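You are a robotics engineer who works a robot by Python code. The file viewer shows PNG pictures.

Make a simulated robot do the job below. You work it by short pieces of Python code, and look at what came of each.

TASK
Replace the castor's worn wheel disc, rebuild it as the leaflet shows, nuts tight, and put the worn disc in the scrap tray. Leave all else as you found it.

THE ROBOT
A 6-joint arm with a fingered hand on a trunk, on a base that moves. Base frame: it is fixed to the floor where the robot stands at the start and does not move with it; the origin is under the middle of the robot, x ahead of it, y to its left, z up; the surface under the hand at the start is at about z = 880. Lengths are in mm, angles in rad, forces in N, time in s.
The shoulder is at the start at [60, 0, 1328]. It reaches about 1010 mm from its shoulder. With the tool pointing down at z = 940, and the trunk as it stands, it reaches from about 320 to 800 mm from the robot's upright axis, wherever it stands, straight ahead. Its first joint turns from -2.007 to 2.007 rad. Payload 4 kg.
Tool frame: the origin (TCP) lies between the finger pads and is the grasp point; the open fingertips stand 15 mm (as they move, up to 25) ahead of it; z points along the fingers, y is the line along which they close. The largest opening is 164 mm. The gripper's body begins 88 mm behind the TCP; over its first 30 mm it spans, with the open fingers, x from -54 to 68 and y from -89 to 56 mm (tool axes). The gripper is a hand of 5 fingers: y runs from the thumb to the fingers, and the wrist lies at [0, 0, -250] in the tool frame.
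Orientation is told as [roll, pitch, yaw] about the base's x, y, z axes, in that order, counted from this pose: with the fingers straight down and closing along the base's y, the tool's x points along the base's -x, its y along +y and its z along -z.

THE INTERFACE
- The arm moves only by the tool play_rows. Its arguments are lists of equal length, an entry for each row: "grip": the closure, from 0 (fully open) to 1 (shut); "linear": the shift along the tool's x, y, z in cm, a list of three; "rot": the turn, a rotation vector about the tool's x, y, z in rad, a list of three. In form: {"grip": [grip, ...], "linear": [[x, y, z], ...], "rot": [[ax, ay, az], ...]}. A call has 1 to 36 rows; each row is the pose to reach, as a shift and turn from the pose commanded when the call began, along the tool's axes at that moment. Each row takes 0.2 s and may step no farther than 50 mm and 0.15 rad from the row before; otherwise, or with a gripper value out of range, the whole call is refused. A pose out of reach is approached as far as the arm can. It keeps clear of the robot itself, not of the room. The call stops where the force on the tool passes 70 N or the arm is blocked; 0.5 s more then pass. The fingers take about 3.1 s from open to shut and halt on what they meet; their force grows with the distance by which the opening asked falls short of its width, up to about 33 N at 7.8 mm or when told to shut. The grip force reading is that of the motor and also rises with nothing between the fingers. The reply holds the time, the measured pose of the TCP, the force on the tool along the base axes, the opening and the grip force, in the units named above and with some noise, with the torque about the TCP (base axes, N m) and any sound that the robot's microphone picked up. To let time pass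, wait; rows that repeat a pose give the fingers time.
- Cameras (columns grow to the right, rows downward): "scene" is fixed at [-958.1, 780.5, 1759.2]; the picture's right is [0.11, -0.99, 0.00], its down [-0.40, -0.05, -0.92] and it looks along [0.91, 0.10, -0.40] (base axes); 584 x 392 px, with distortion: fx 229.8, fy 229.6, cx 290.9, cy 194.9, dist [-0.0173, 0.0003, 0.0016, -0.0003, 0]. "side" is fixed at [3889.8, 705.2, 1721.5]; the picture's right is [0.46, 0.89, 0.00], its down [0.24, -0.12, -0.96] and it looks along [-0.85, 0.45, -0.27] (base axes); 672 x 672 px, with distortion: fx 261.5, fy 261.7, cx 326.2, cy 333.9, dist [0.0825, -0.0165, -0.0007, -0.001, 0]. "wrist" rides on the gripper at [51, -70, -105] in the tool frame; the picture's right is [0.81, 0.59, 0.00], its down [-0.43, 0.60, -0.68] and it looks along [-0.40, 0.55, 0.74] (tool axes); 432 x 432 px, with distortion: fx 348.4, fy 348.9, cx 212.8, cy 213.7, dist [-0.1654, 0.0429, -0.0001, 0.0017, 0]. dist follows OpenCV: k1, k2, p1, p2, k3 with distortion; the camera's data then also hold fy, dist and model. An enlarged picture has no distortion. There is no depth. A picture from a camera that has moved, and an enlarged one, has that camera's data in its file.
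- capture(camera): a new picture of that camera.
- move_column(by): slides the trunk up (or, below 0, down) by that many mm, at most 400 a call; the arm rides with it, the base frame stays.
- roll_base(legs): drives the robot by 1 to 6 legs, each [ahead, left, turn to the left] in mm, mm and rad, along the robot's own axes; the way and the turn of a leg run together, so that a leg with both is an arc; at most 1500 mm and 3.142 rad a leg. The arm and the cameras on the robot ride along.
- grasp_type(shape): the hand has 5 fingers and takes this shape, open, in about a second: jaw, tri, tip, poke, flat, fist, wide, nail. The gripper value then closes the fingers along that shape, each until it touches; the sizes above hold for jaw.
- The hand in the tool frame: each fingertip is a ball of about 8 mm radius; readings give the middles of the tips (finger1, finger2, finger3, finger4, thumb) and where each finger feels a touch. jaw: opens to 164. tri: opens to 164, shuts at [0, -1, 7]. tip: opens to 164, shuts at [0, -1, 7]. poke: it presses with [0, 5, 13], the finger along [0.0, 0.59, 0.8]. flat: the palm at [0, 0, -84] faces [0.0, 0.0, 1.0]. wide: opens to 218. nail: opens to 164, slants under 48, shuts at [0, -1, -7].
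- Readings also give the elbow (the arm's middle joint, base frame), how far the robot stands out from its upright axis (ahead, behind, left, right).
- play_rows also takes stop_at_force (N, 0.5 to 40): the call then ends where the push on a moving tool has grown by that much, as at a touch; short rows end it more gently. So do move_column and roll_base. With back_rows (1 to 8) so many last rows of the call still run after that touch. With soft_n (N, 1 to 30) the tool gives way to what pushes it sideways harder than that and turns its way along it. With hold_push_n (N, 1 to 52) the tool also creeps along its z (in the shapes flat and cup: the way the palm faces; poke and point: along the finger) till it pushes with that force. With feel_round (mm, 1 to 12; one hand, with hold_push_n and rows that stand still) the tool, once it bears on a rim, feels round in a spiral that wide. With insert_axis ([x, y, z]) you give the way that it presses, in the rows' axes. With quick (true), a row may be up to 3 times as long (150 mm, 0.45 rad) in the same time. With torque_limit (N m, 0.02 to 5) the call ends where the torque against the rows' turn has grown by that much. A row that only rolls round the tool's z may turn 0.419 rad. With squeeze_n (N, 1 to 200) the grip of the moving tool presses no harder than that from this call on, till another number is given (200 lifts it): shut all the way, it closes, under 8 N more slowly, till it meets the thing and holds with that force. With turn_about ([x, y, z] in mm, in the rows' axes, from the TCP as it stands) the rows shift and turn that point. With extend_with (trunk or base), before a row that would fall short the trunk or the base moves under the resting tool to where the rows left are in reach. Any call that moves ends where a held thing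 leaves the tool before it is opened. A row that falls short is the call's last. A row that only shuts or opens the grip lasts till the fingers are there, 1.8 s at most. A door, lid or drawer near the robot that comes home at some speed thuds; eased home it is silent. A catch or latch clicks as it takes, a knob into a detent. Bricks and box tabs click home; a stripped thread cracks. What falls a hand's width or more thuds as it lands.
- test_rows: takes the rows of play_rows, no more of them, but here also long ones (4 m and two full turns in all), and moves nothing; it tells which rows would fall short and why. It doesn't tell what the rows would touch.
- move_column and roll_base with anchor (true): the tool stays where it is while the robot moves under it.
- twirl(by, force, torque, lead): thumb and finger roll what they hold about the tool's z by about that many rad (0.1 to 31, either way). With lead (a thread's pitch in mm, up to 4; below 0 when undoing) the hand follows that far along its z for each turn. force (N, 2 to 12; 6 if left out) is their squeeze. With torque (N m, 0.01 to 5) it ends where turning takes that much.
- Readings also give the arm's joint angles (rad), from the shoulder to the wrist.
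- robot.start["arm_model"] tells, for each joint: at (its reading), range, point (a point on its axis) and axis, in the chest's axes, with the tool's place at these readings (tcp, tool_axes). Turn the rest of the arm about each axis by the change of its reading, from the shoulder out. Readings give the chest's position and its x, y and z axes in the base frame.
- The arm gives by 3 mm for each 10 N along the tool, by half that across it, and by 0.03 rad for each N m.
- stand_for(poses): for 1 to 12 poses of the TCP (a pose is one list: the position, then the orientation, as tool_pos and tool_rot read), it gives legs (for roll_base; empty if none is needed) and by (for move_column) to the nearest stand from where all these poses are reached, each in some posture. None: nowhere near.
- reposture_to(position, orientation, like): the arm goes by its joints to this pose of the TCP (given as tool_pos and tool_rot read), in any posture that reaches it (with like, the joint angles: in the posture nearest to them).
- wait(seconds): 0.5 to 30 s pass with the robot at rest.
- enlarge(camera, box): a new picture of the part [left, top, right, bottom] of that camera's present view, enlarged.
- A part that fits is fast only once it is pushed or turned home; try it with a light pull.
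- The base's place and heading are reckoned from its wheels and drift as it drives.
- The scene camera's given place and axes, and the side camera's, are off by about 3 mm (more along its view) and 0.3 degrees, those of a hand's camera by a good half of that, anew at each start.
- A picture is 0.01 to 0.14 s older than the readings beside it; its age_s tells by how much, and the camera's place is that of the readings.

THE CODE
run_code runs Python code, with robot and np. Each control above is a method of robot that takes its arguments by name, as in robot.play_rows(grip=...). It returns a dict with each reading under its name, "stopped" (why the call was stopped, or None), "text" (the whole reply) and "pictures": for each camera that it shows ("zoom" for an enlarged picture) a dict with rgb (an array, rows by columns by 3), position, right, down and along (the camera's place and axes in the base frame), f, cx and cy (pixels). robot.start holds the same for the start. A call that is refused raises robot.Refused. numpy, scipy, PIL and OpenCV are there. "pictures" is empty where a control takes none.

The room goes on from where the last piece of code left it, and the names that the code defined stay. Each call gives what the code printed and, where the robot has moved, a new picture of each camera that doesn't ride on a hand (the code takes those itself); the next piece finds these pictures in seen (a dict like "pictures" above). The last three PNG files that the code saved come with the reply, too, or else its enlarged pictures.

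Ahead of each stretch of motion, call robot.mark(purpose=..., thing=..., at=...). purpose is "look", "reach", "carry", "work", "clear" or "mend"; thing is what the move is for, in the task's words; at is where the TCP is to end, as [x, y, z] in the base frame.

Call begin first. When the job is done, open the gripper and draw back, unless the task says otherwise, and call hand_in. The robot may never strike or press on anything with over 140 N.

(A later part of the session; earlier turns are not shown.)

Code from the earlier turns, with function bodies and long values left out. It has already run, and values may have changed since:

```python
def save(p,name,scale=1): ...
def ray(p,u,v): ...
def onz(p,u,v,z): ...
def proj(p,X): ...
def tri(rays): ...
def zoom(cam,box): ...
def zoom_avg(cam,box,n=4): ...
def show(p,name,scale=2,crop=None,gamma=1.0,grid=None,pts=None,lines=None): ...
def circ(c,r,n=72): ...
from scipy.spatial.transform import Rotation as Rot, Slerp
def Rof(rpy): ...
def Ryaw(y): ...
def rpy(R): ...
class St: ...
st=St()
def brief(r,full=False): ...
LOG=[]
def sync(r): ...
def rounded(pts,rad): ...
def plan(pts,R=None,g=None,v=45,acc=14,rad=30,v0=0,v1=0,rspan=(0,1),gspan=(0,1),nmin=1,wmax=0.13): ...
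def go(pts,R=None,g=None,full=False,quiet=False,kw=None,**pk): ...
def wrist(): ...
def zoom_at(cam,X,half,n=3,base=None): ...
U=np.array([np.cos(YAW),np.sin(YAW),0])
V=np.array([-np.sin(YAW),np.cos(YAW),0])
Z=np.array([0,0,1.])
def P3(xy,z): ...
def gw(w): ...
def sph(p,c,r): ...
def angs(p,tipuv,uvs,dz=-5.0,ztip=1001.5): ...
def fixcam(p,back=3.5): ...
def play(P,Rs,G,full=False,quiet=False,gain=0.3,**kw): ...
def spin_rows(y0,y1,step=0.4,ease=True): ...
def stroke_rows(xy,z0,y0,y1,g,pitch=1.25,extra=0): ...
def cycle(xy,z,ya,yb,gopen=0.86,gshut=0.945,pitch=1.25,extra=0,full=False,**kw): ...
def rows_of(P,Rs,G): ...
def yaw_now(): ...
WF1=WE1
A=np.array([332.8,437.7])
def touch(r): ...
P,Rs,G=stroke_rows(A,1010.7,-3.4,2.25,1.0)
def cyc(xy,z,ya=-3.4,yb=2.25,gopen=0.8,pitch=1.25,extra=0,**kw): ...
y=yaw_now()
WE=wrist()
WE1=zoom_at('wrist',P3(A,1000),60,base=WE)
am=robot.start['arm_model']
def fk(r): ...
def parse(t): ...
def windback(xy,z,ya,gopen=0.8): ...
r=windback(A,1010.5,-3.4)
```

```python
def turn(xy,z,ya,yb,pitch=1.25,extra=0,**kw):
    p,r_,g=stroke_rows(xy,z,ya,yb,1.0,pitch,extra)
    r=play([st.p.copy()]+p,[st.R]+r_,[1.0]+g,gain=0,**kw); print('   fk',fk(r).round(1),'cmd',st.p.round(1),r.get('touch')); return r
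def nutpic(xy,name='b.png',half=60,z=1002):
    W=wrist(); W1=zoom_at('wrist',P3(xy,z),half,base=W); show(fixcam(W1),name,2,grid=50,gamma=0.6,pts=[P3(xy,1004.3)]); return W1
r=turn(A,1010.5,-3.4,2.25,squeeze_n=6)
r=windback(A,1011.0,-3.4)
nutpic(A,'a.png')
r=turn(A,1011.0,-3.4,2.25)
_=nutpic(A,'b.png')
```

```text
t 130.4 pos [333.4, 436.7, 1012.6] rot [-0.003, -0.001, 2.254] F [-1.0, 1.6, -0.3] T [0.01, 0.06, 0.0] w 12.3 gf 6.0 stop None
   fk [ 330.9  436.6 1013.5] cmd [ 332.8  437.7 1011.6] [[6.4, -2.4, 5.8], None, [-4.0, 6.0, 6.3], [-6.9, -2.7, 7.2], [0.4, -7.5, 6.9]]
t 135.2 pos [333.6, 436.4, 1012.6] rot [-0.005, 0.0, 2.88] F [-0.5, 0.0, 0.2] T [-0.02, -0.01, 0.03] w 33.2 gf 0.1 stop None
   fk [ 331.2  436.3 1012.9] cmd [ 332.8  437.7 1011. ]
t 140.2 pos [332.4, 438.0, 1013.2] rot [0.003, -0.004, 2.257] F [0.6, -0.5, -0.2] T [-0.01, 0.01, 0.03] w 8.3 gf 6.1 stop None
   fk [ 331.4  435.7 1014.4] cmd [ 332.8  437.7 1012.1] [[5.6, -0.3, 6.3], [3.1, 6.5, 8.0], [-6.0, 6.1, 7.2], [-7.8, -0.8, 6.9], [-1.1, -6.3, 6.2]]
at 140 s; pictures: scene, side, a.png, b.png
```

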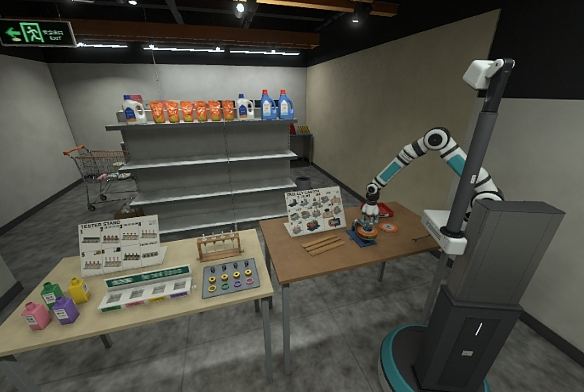

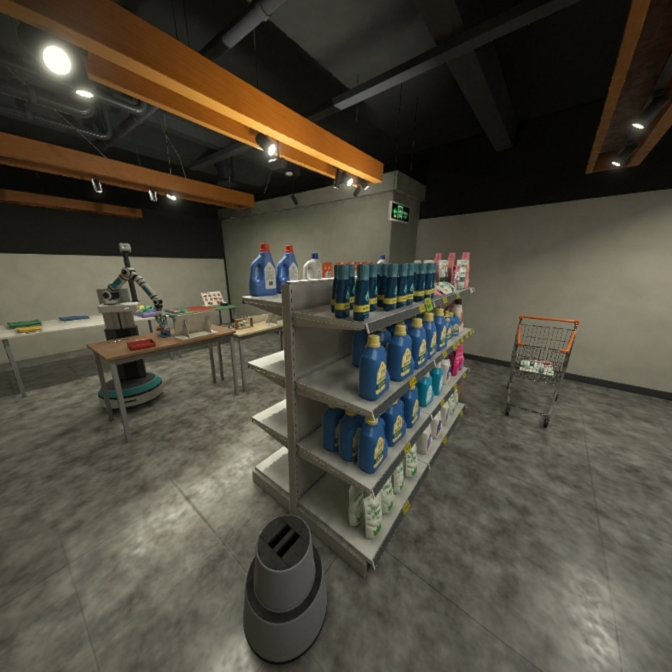

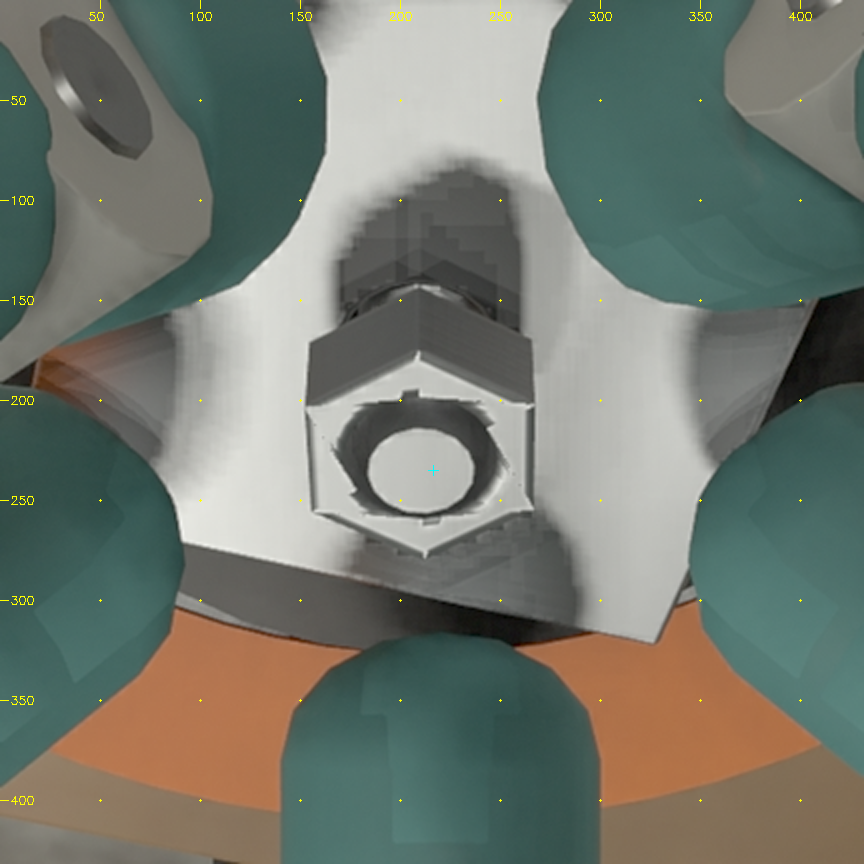

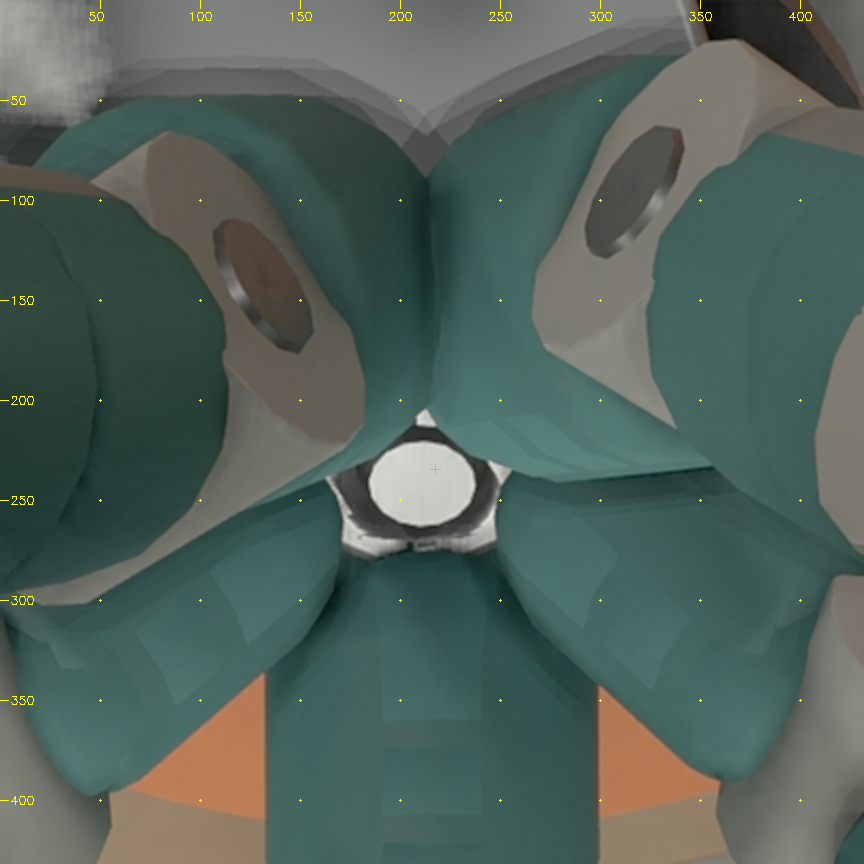

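```python
def turn_pull(xy,z,ya=-3.4,yb=2.25,pull=2.0,**kw):
    p,r_,g=stroke_rows(xy,z,ya,yb,1.0)
    for k,e in zip((-3,-2,-1),(0.3,0.7,1.0)): p[k]=p[k]+Z*pull*e
    r=play([st.p.copy()]+p,[st.R]+r_,[1.0]+g,gain=0,**kw); print('   fk',fk(r).round(1),'cmd',st.p.round(1),r.get('touch')); return r
r=windback(A,1012.0,-3.4); nutpic(A,'a.png')
r=turn_pull(A,1012.0,squeeze_n=6); _=nutpic(A,'b.png')
```

```text
t 145.0 pos [332.8, 437.2, 1011.8] rot [-0.002, -0.001, 2.885] F [0.7, 0.3, -0.2] T [0.02, -0.01, -0.04] w 32.6 gf 0.2 stop None
   fk [ 331.1  435.9 1013.5] cmd [ 332.8  437.7 1012. ]
t 149.9 pos [333.1, 436.5, 1015.8] rot [-0.002, 0.003, 2.254] F [0.4, 0.3, -0.6] T [-0.01, 0.0, 0.0] w 9.7 gf 6.3 stop None
   fk [ 331.4  435.7 1016.5] cmd [ 332.8  437.7 1015.1] [[6.7, -2.4, 6.8], [3.8, 6.3, 7.0], [-4.0, 7.2, 5.9], [-7.2, -2.8, 7.6], [1.4, -6.4, 7.1]]
at 150 s; pictures: scene, side, a.png, b.png
```

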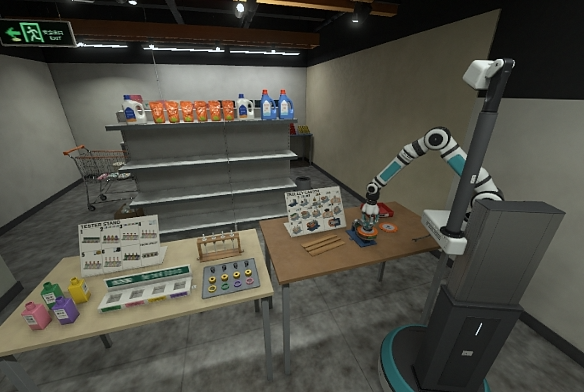

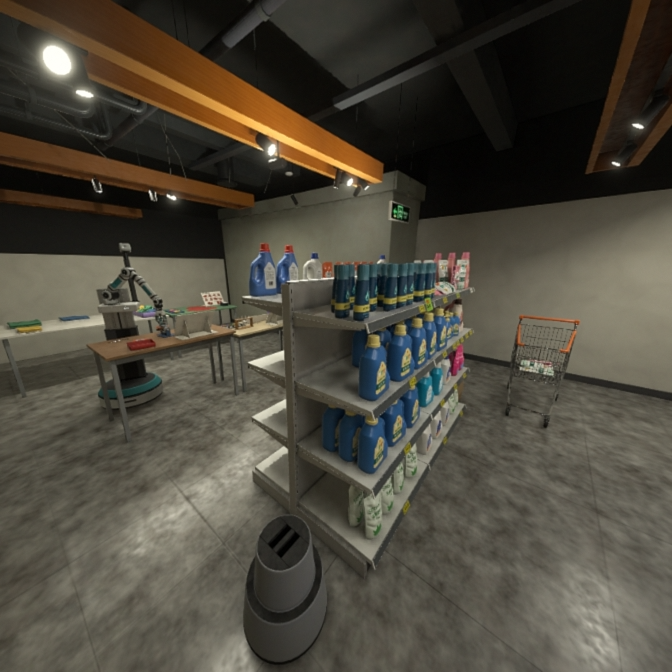

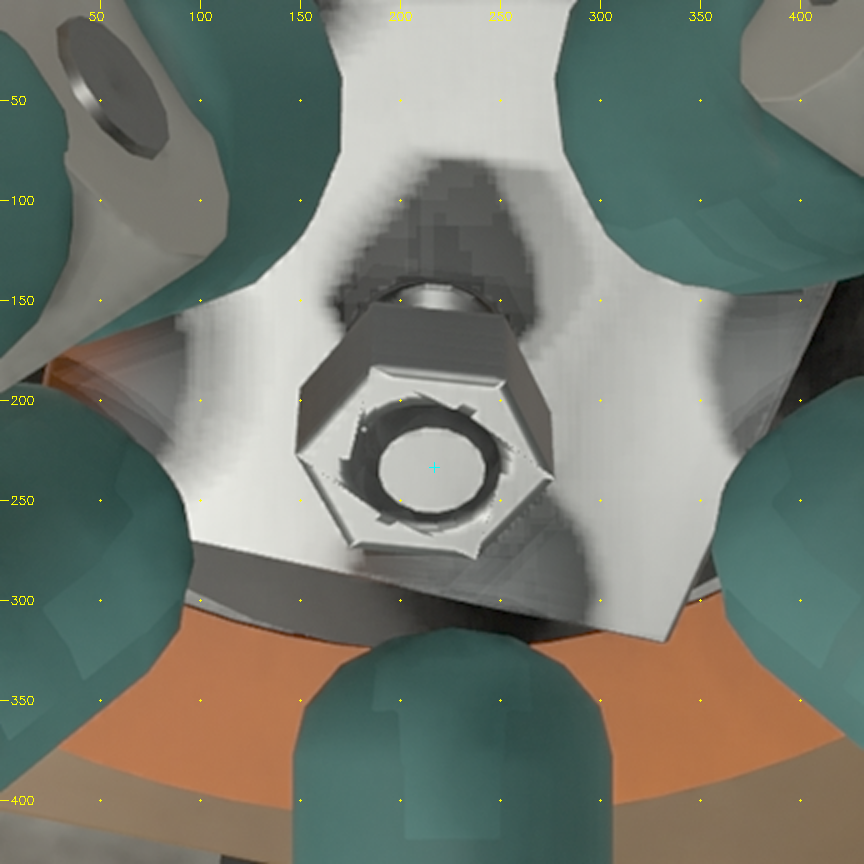

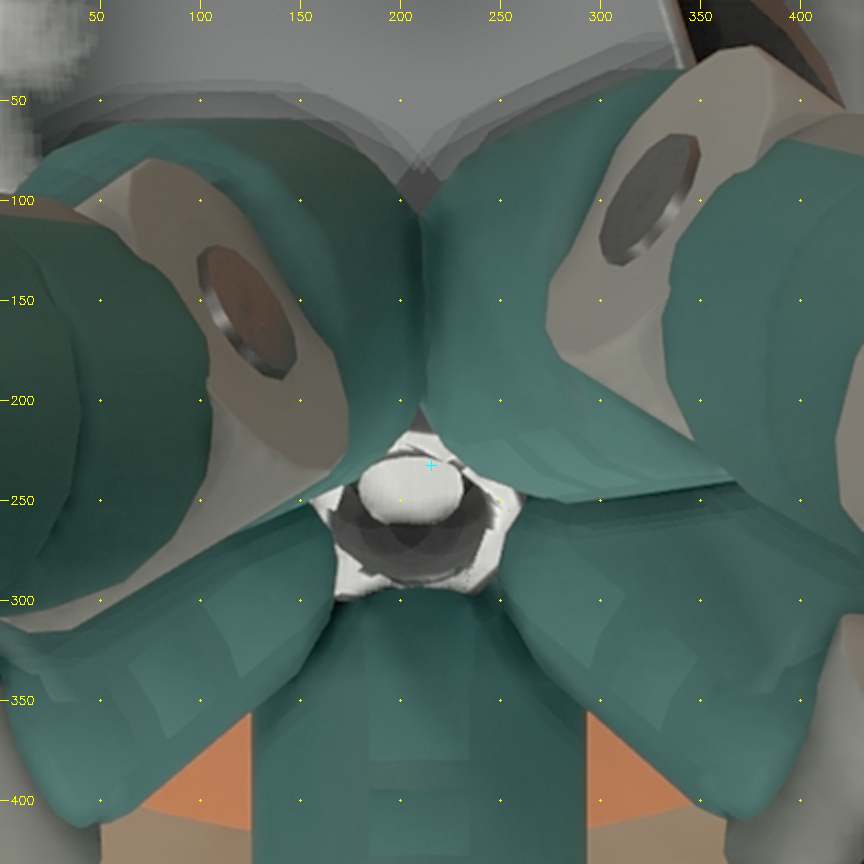

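```python
def UV(u,v,z=0): return u*U+v*V+z*Z
def uv(p): p=np.array(p,float); return np.array([p[0]*U[0]+p[1]*U[1],p[0]*V[0]+p[1]*V[1]]).round(1)
print(uv(A))
N1=UV(385,120)[:2]
robot.mark(purpose='carry',thing='front nut',at=[*N1.round(1),897])
r=go([P3(A,1050),P3(N1,1040),P3(N1,920)],Ryaw(0.4),rad=[25,70],rspan=(0.1,0.95),v=40,acc=10,full=True)
W=wrist(); show(W,'a.png',2,grid=50,gamma=0.7)
SB=zoom_at('scene',P3(N1,910),16); show(SB,'b.png',2,grid=50,gamma=0.7)
```

```text
[477.  273.5]
t: 155.4
tool_pos: [310.0, 259.5, 920.2]
tool_rot: [0.002, -0.005, 0.402]
ft_force: [0.5, 0.0, -0.5]
ft_torque: [-0.03, 0.0, -0.01]
width: 9.3
grasp_force: 6.1
shape: jaw
fingertips: [[11.8, -3.9, 5.2], [7.3, 10.4, 5.8], [-8.3, 11.2, 6.4], [-12.9, -4.7, 7.2], [0.3, -13.1, 7.4]]
touch: [[5.8, -2.1, 7.5], [3.7, 4.8, 7.3], [-3.9, 7.2, 6.4], [-8.3, -2.3, 6.9], [0.1, -6.7, 6.9]]
joint angles: [-0.801, 0.724, 0.0, 2.281, 0.002, 0.131, -1.176]
elbow: [243.9, 188.4, 1565.1]
joints allow a turn about the tool's z of: [4.189, -1.92]
trunk travel left (down, up): [-856.0, 134.0]
robot x, y, heading: [2.8, -1.3, 0.004]
stands out: [368.0, 308.0, 319.0, 308.0]
chest position: [2.4, 2.5, 1329.0]
chest axes: [[1.0, 0.0, -0.0009], [0.0, 1.0, -0.0021], [0.0009, 0.0021, 1.0]]
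at 155 s; pictures: scene, side, a.png, b.png
```

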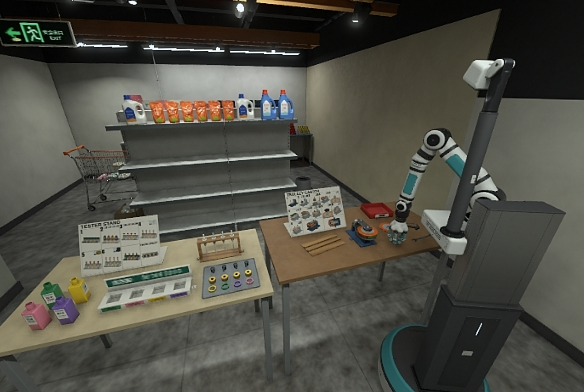

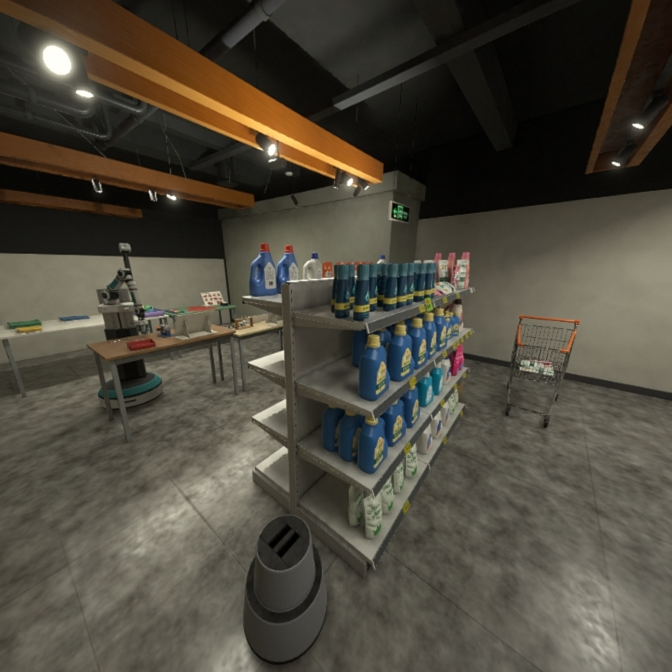

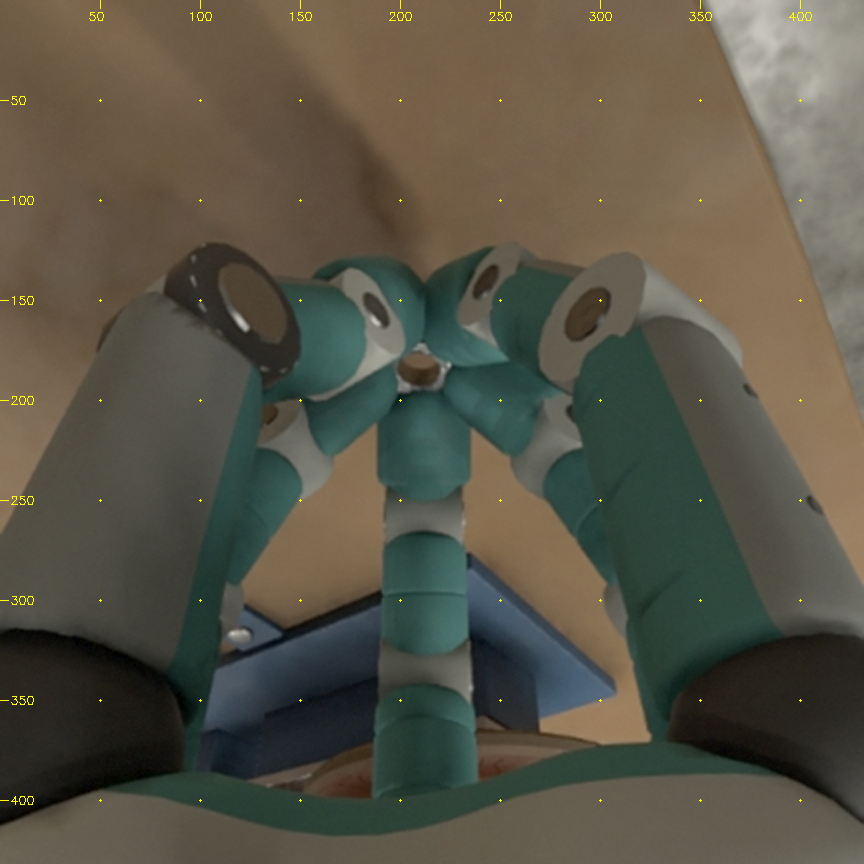

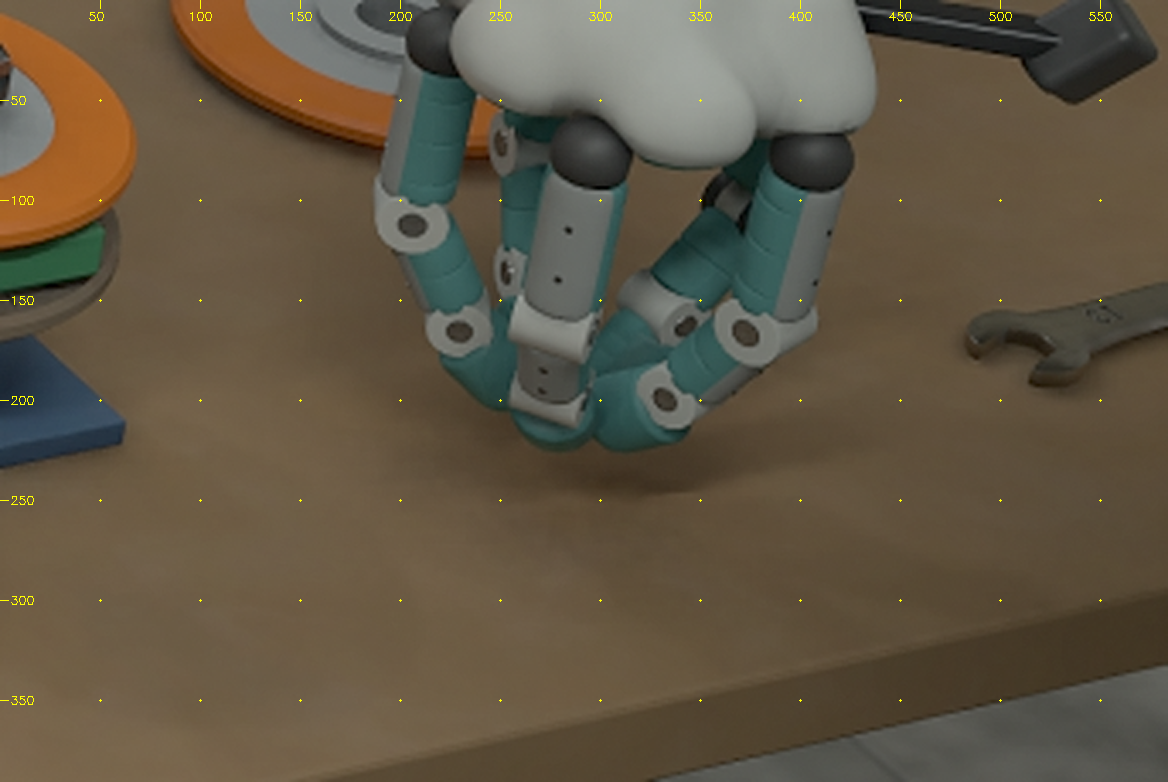

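```python
def down(z,f=2.5,step=4,**kw):
    n=max(1,int(np.ceil((st.p[2]-z)/step))); P=[P3(st.p,zz) for zz in np.linspace(st.p[2],z,n+1)[1:]]
    return play(P,[st.R]*n,[st.g]*n,stop_at_force=f,**kw)
r=down(890,2.5,4); print(r.get('touch'),fk(r),st.p)
```

```text
t 157.5 pos [308.9, 260.5, 896.8] rot [0.002, -0.005, 0.402] F [-0.5, 0.7, 1.5] T [0.01, 0.02, -0.02] w 9.1 gf 5.9 stop stopped in row 8: the force on the tool changed by as much as was asked; the commanded pose now lies on the row's line, as far along as the tool got
[[5.5, -1.8, 6.6], [3.7, 6.2, 7.7], [-4.0, 7.6, 6.8], [-6.6, -3.5, 7.1], [1.2, -6.9, 6.1]] [308.48454319 259.12315962 898.19863995] [307.87828161 260.45338107 896.84375   ]
at 158 s; pictures: scene, side
```

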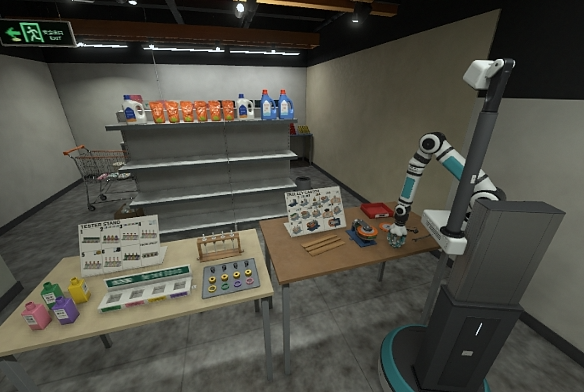

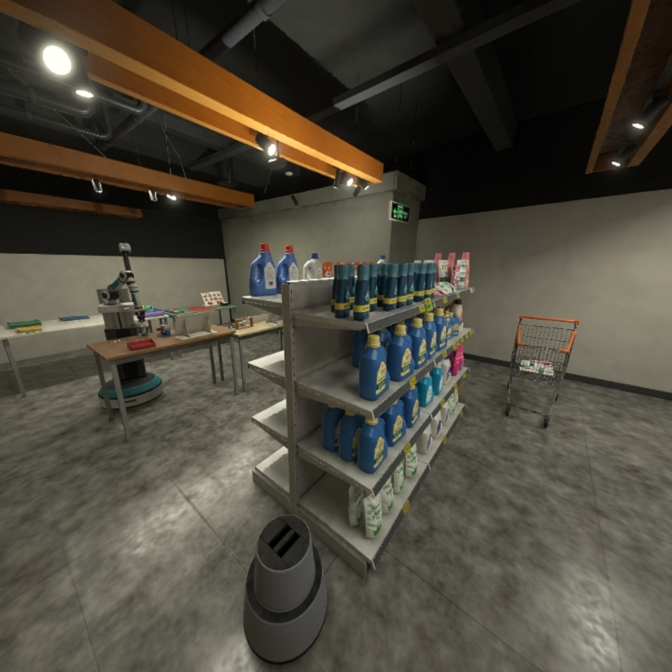

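```python
robot.mark(purpose='clear',thing='front nut',at=[*N1.round(1),930])
r=play([st.p.copy(),st.p+Z*1],[st.R]*2,[0.87,0.82],gain=0)
W=wrist(); WN1=zoom_at('wrist',P3(N1,884),50,base=W); show(fixcam(WN1),'a.png',2,grid=50,gamma=0.6,pts=[P3(N1,884)])
```

```text
t 159.2 pos [310.4, 260.5, 896.1] rot [0.002, -0.005, 0.402] F [0.6, -0.4, -0.6] T [-0.02, 0.01, 0.01] w 29.6 gf 0.1 stop None
at 159 s; pictures: scene, side, a.png
```

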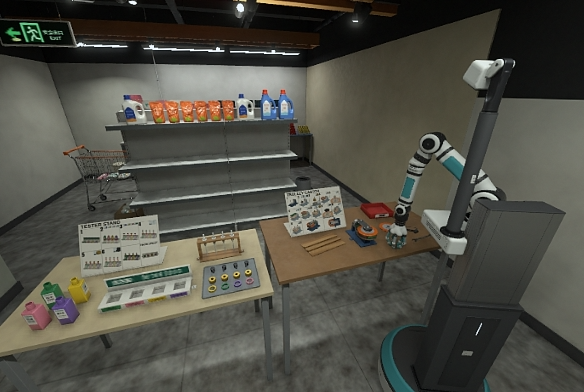

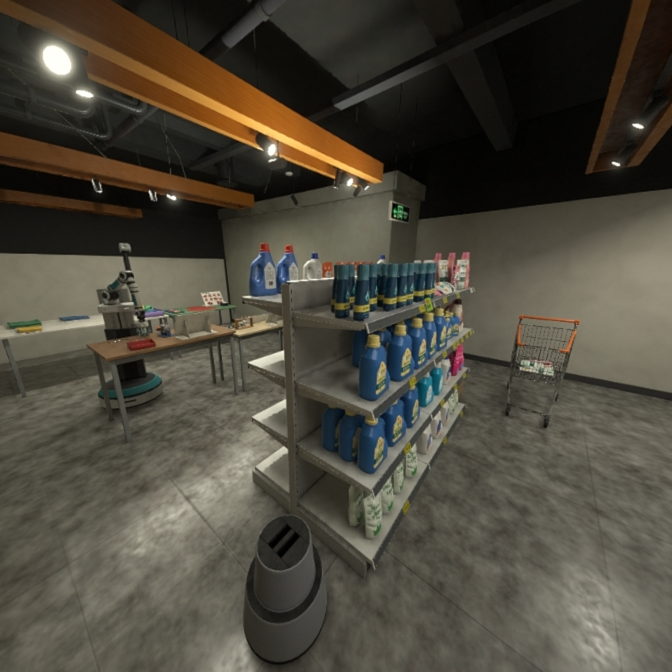

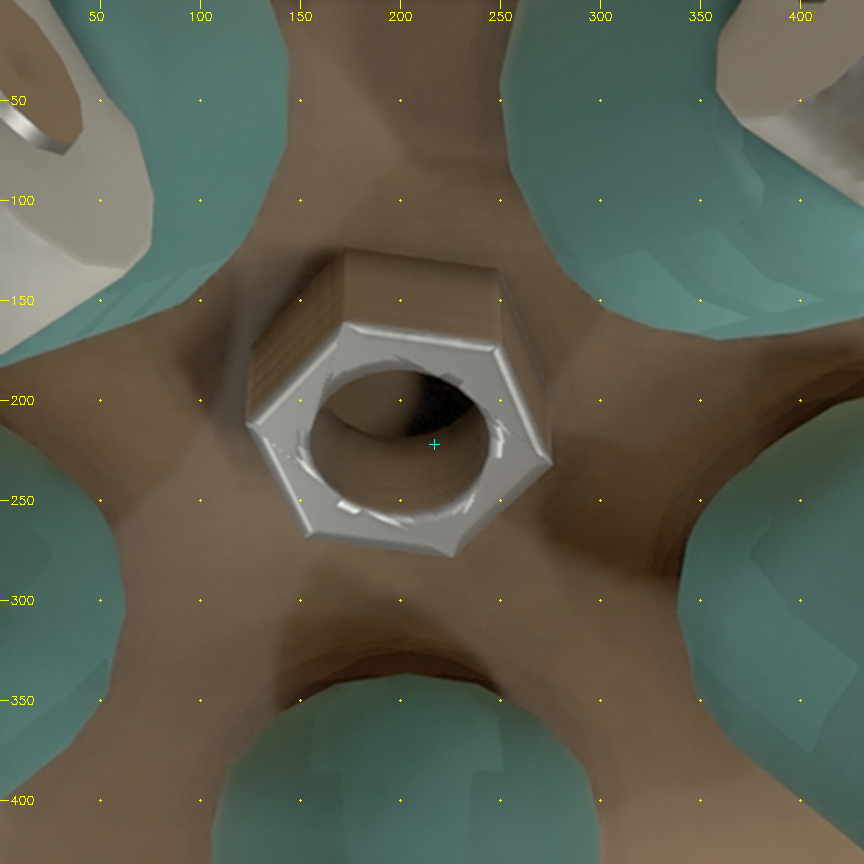

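```python
N1=np.array([309.6,260.4])
B=A+80*U[:2]; print(B)
def goyaw(pts,yaw,g=None,rspan=(0,1),wmax=0.14,kw=None,full=False,quiet=False,**pk):
    y0=yaw_now(); nmin=max(pk.pop('nmin',1),int(np.ceil(1.25*abs(yaw-y0)/wmax/(rspan[1]-rspan[0]))))
    P,Rs,G=plan(pts,None,g,nmin=nmin,**pk); n=len(P); T=np.arange(1,n+1)/n
    x=np.clip((T-rspan[0])/(rspan[1]-rspan[0]),0,1); a=0.2
    s=np.where(x<a,x*x/(2*a),np.where(x>1-a,1-a-(1-x)**2/(2*a),x-a/2))/(1-a)
    Rs=[Ryaw(y0+(yaw-y0)*k) for k in s]
    return play(P,Rs,G,full=full,quiet=quiet,**(kw or {}))
robot.mark(purpose='reach',thing='rear nut',at=[*B.round(1),1011])
r=goyaw([P3(N1,1055),P3(B,1060),P3(B,1026)],-3.4,g=0.82,rad=[70,30],rspan=(0.05,1),wmax=0.38,v=38,acc=10,full=True)
WG=nutpic(B,'a.png',40)
```

```text
[406.48487952 468.85346738]
Traceback (most recent call last):
  File "code34", line 12, in <module>
    r=goyaw([P3(N1,1055),P3(B,1060),P3(B,1026)],-3.4,g=0.82,rad=[70,30],rspan=(0.05,1),wmax=0.38,v=38,acc=10,full=True)
  File "code34", line 10, in goyaw
    return play(P,Rs,G,full=full,quiet=quiet,**(kw or {}))
  File "code20", line 5, in play
    r=robot.play_rows(**rows_of(P,Rs,G),**kw); st.last=r; st.g=float(G[-1]); LOG.append(r['text'])
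Refused: row 3 steps farther than a row can; nothing moved
at 159 s; pictures: scene, side
```

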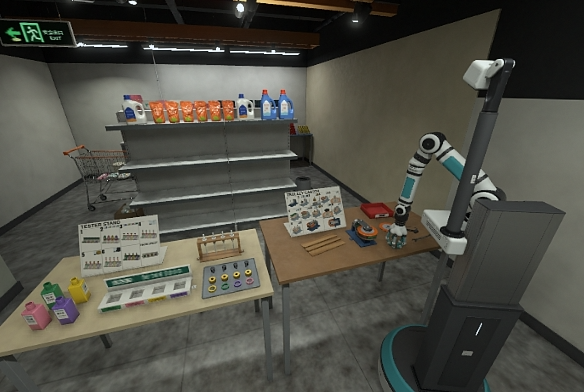

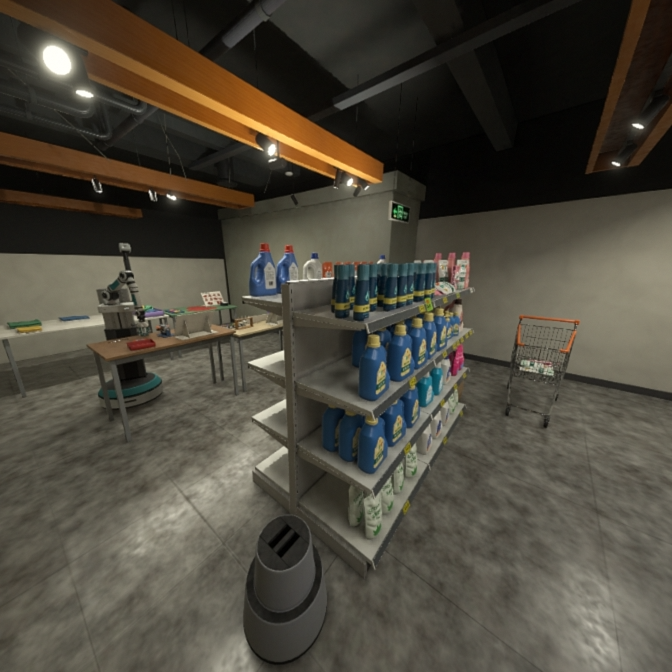

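```python
r=goyaw([P3(N1,1055),P3(B,1060),P3(B,1026)],-1.8,g=0.82,rad=[70,30],rspan=(0.04,1),wmax=0.143,v=38,acc=10,full=True)
WG=nutpic(B,'a.png',40)
```

```text
t: 163.7
tool_pos: [407.1, 468.3, 1024.2]
tool_rot: [0.0, -0.004, -1.797]
ft_force: [0.6, 0.1, 0.2]
ft_torque: [0.03, -0.02, -0.01]
width: 29.6
grasp_force: 0.1
shape: jaw
fingertips: [[21.0, -7.6, 6.2], [13.0, 19.2, 6.8], [-13.1, 19.2, 7.0], [-21.7, -6.5, 6.6], [0.1, -23.7, 7.1]]
joint angles: [-0.93, 0.789, 0.0, 1.613, 0.0, 0.74, 1.157]
elbow: [225.4, 224.2, 1548.0]
joints allow a turn about the tool's z of: [1.745, -4.189]
trunk travel left (down, up): [-856.0, 134.0]
robot x, y, heading: [2.8, -1.3, 0.004]
stands out: [471.0, 308.0, 558.0, 308.0]
chest position: [2.6, 3.5, 1329.2]
chest axes: [[1.0, 0.0, -0.0011], [0.0, 1.0, -0.0028], [0.0011, 0.0028, 1.0]]
at 164 s; pictures: scene, side, a.png
```

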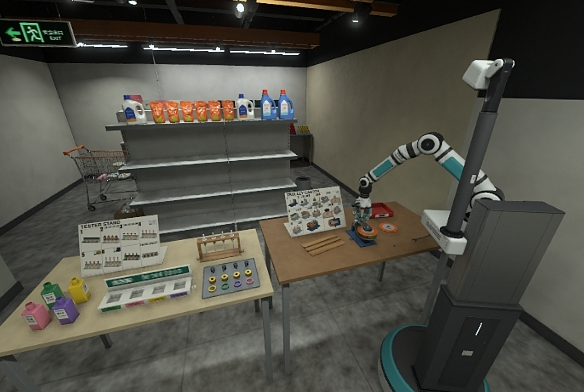

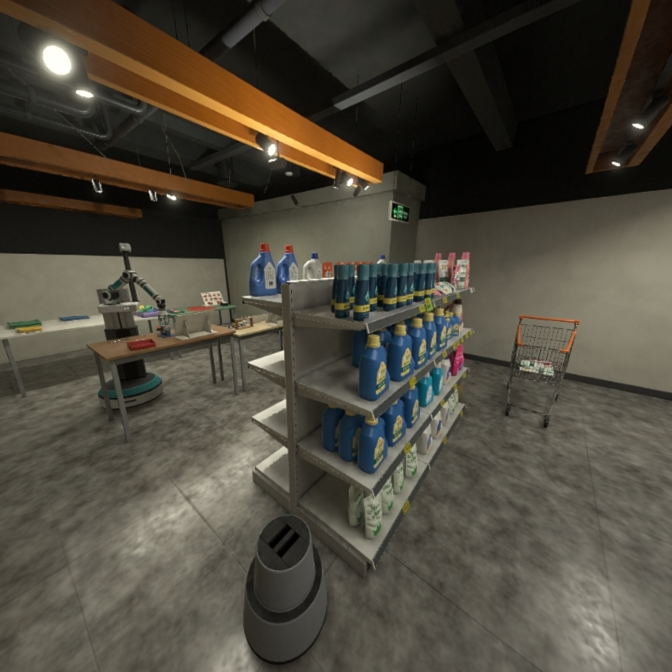

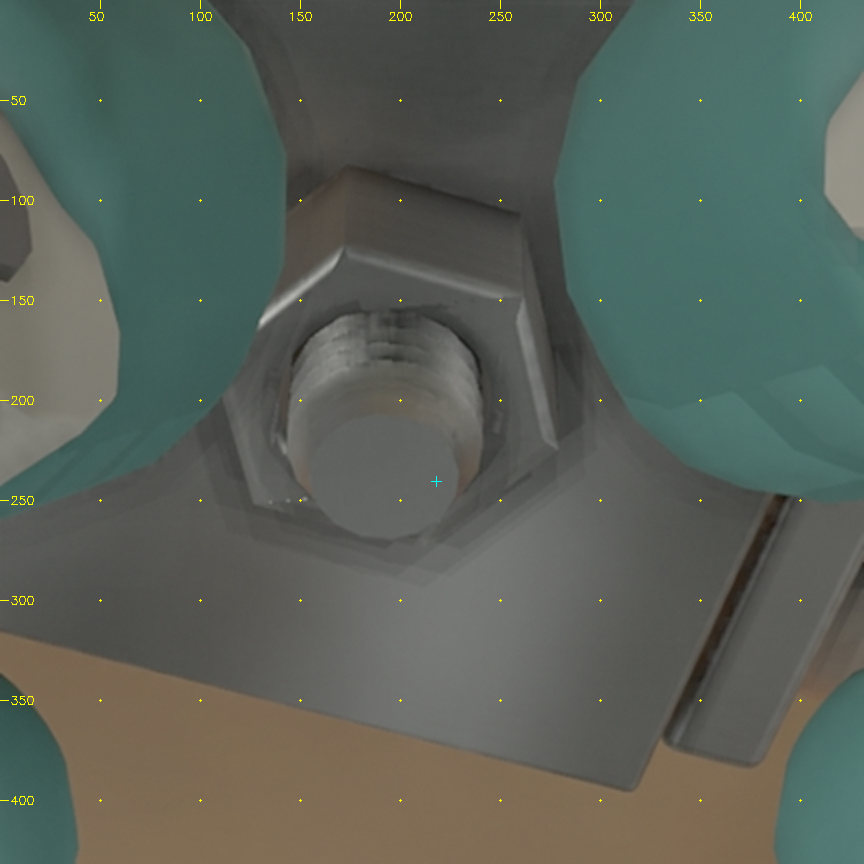

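```python
CR=np.array([0.809,0.5878,0.0]); CA=np.array([-0.3986,0.5486,0.7349]); CA/=np.linalg.norm(CA); CD=np.cross(CA,CR)
CP=np.array([50.3,-69.2,-104.6])-3.5*CA
def handcam(p,pos,R):
    q=dict(p); q['position']=np.array(pos)+R@CP; q['right']=R@CR; q['down']=R@CD; q['along']=R@CA; return q
def best_pose(r=None):
    r=r or st.last
    return 0.5*np.array(r['tool_pos'])+0.5*(fk(r)+np.array([1.5,1.3,-1.1])), Rof(r['tool_rot'])
def offs(p,u,v,z):
    pos,R=best_pose(); X=onz(handcam(p,pos,R),u,v,z); return (X-pos)[:2].round(2)
print(CD,CP)
pos,R=best_pose(); print(pos, st.p, R.T@(WG['position']-pos))
print(offs(WG,192,238,1004.3), onz(fixcam(WG),192,238,1004.3))
D=np.array([np.array(parse(t)['tool_pos'])-fk(parse(t)) for t in LOG]); print(D.mean(0),D.std(0))
```

```text
[-0.43199108  0.59455731 -0.67814095] [  51.69515446  -71.12017496 -107.17225041]
[ 407.78964341  467.710752   1025.08700041] [ 406.66941566  468.68742717 1025.46      ] [  50.47078212  -69.98596105 -104.7157199 ]
[-2.14 -0.54] [ 404.74185761  467.63085719 1004.3       ]
[ 1.49340274  1.29661125 -1.18111593] [0.76777331 0.80104185 0.82433191]
at 164 s; pictures: none, as the robot has not moved
```

```python
Bc=st.p[:2]+np.array([-1.9,-0.5]); print(Bc)
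go([P3(Bc,1015)],acc=6,v1=3,quiet=True,kw=dict(gain=0))
r=down(1005,2,2); print(r.get('touch'),fk(r),st.p)
zc=st.p[2]
robot.mark(purpose='work',thing='rear nut',at=[*Bc.round(1),1016])
r=play([P3(Bc,zc+0.6)]*2,[st.R]*2,[0.86,1.0],squeeze_n=10,gain=0); print(r.get('touch'))
y=yaw_now()
for k in (1,2,3):
    r=play([st.p.copy()],[Ryaw(y+0.08*k)],[1.0],gain=0); print(r['ft_torque'])
WG=nutpic(Bc,'a.png',60)
```

```text
[404.76941566 468.18742717]
t 166.1 pos [406.2, 468.5, 1011.4] rot [-0.001, 0.0, -1.795] F [-0.4, 0.3, 1.0] T [0.03, -0.01, -0.01] w 29.2 gf 0.1 stop stopped in row 4: the force on the tool changed by as much as was asked; the commanded pose now lies on the row's line, as far along as the tool got
[None, None, None, None, [1.3, -24.0, 16.7]] [ 405.79413387  466.84339981 1013.02913069] [ 404.76941566  468.18742717 1011.4       ]
t 168.2 pos [406.2, 467.8, 1013.3] rot [-0.001, 0.0, -1.795] F [-1.7, -1.2, 6.4] T [-0.05, -0.03, -0.03] w 6.1 gf 5.4 stop None
[[7.0, -2.3, 9.7], [4.6, 3.6, 10.1], [-4.6, 4.1, 10.5], [-6.0, -2.4, 10.9], [0.0, -5.5, 9.4]]
t 168.9 pos [405.3, 468.0, 1014.3] rot [0.005, 0.005, -1.719] F [-1.8, -1.2, 4.2] T [-0.05, 0.01, -0.03] w 6.1 gf 9.8 stop None
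[-0.05, 0.01, -0.03]
t 169.5 pos [405.4, 468.2, 1014.4] rot [0.004, 0.002, -1.64] F [-4.0, -1.3, 5.2] T [-0.05, 0.03, -0.03] w 5.4 gf 10.1 stop None
[-0.05, 0.03, -0.03]
t 170.0 pos [405.3, 468.2, 1014.4] rot [0.002, 0.0, -1.562] F [0.3, 2.1, 5.5] T [-0.01, 0.02, -0.05] w 5.4 gf 9.5 stop None
[-0.01, 0.02, -0.05]
at 170 s; pictures: scene, side, a.png
```

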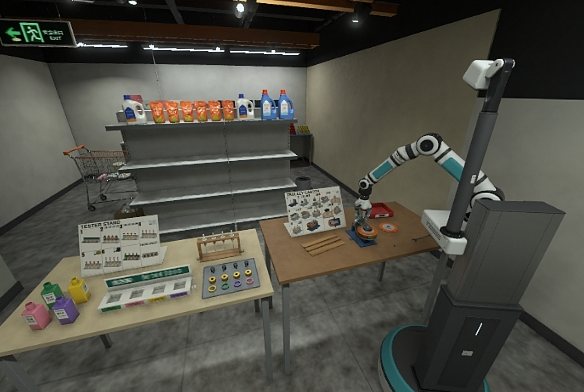

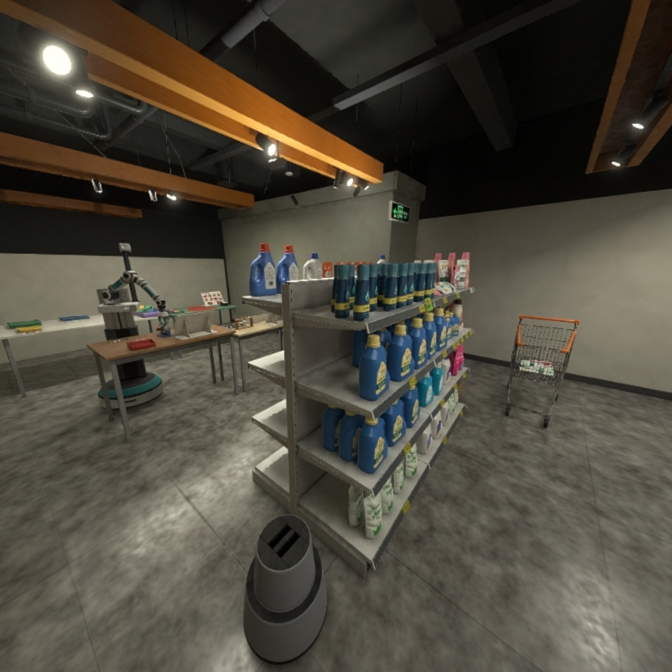

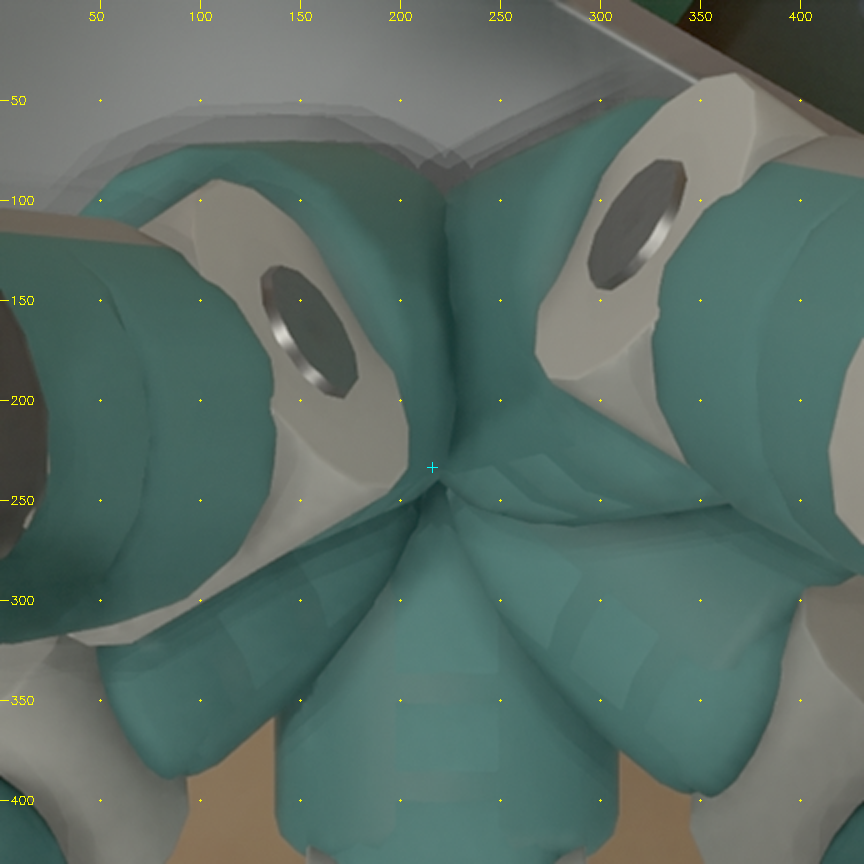

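```python
robot.mark(purpose='mend',thing='rear nut',at=[*Bc.round(1),1011])
Bc=Bc+np.array([-0.3,-0.1])
r=play([st.p.copy(),P3(Bc,1010.5),P3(Bc,1009.5)],[st.R]*3,[0.87]*3,gain=0); print(r.get('touch'),r['fingertips'])
WG=nutpic(Bc,'a.png',60)
r=play([P3(Bc,1009.0)]*3,[st.R]*3,[1.0]*3,gain=0,squeeze_n=12,hold_push_n=12,full=True)
WG2=nutpic(Bc,'b.png',60)
```

```text
t 171.8 pos [405.6, 467.6, 1010.9] rot [0.0, -0.002, -1.56] F [-0.2, -1.4, 3.7] T [0.01, -0.02, 0.03] w 22.2 gf 0.1 stop None
[[15.5, -6.0, 15.9], [12.2, 11.2, 15.9], [-9.8, 14.1, 15.7], None, None] [[17.1, -6.1, 8.3], [11.5, 15.2, 7.2], [-11.3, 15.2, 7.2], [-17.3, -5.6, 6.7], [0.5, -19.3, 5.8]]
t: 173.6
tool_pos: [405.6, 467.5, 1011.0]
tool_rot: [0.004, 0.002, -1.56]
ft_force: [0.1, 0.3, 10.8]
mean force: [0.46, 0.61, 11.35]
ft_torque: [-0.02, 0.0, 0.0]
width: 8.2
grasp_force: 4.9
shape: jaw
fingertips: [[10.6, -2.5, 5.8], [5.2, 7.1, 5.0], [-4.8, 6.9, 4.8], [-8.5, -2.6, 6.0], [-0.2, -9.3, 5.0]]
touch: [[5.5, -2.1, 8.3], -, [-3.2, 5.3, 8.7], [-7.6, -2.0, 12.4], [0.5, -7.5, 5.9]]
joint angles: [-0.934, 0.819, 0.0, 1.606, -0.003, 0.712, 0.927]
elbow: [226.0, 228.2, 1541.9]
joints allow a turn about the tool's z of: [2.094, -3.84]
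trunk travel left (down, up): [-856.0, 134.0]
robot x, y, heading: [2.8, -1.3, 0.004]
stands out: [465.0, 308.0, 541.0, 308.0]
chest position: [1.8, 3.4, 1328.0]
chest axes: [[1.0, 0.0, -0.0006], [0.0, 1.0, -0.0021], [0.0006, 0.0021, 1.0]]
at 174 s; pictures: scene, side, a.png, b.png
```

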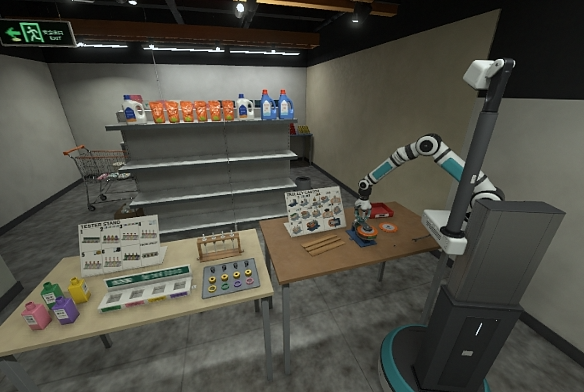

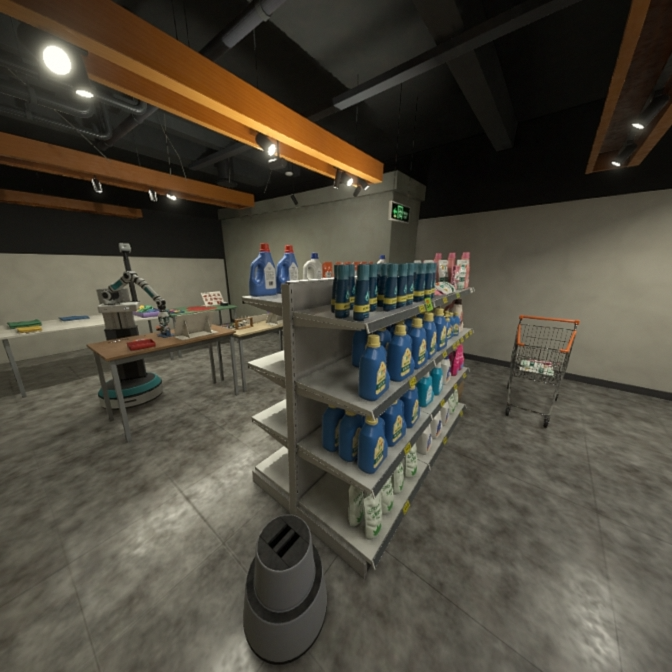

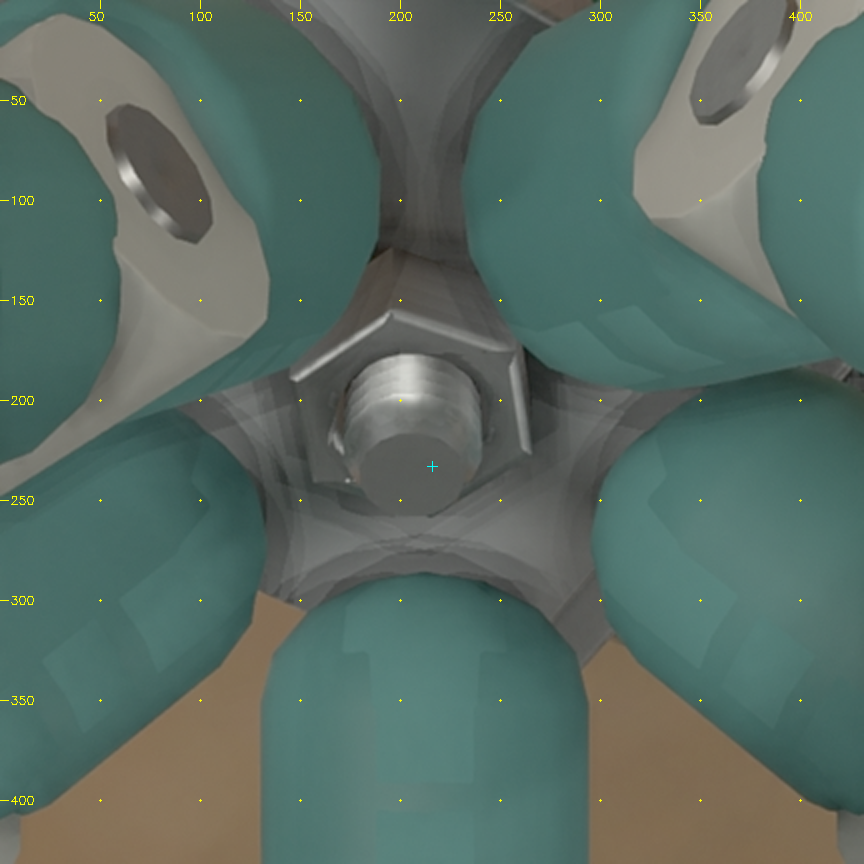

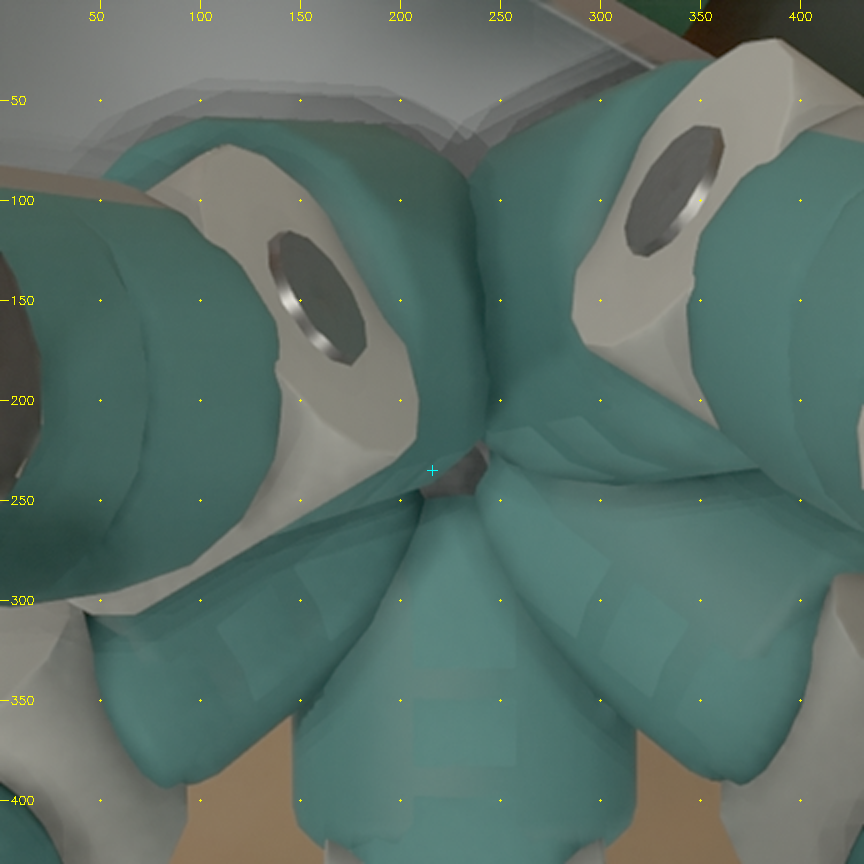

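```python
print(angs(fixcam(WG),(207,237),[(196,155),(257,176),(265,226),(146,190)],dz=-6.2,ztip=1004.3))
robot.mark(purpose='work',thing='rear nut',at=[*Bc.round(1),1012])
y=yaw_now()
r=play([st.p.copy()]*3,[Ryaw(y+d) for d in (0.06,0.14,0.2)],[1.0]*3,gain=0,hold_push_n=14,full=True)
```

```text
(array([ 404.35,  466.9 , 1004.3 ]), [(np.float64(154.7), np.float64(34.7), np.float64(7.23)), (np.float64(90.3), np.float64(30.3), np.float64(7.18)), (np.float64(30.5), np.float64(30.5), np.float64(7.64)), (np.float64(-142.2), np.float64(37.8), np.float64(7.55))])
t: 174.7
tool_pos: [405.5, 467.3, 1010.6]
tool_rot: [0.009, 0.003, -1.357]
ft_force: [1.2, 0.6, 14.9]
ft_torque: [-0.06, -0.01, -0.02]
width: 8.7
grasp_force: 11.9
shape: jaw
fingertips: [[8.4, -2.4, 4.8], [4.3, 6.4, 4.1], [-5.8, 5.9, 4.8], [-8.8, -4.5, 4.9], [0.6, -9.5, 4.2]]
touch: [[5.8, -0.9, 10.2], [2.0, 4.2, 8.9], [-3.7, 4.7, 10.9], [-8.0, -3.4, 13.3], [-3.5, -8.6, 12.1]]
joint angles: [-0.934, 0.817, 0.0, 1.611, -0.002, 0.703, 0.723]
elbow: [226.0, 228.2, 1541.9]
joints allow a turn about the tool's z of: [2.269, -3.665]
trunk travel left (down, up): [-856.0, 134.0]
robot x, y, heading: [2.8, -1.3, 0.004]
stands out: [464.0, 308.0, 529.0, 308.0]
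chest position: [1.5, 3.0, 1328.0]
chest axes: [[1.0, 0.0, -0.0004], [0.0, 1.0, -0.0019], [0.0004, 0.0019, 1.0]]
at 175 s; pictures: scene, side
```

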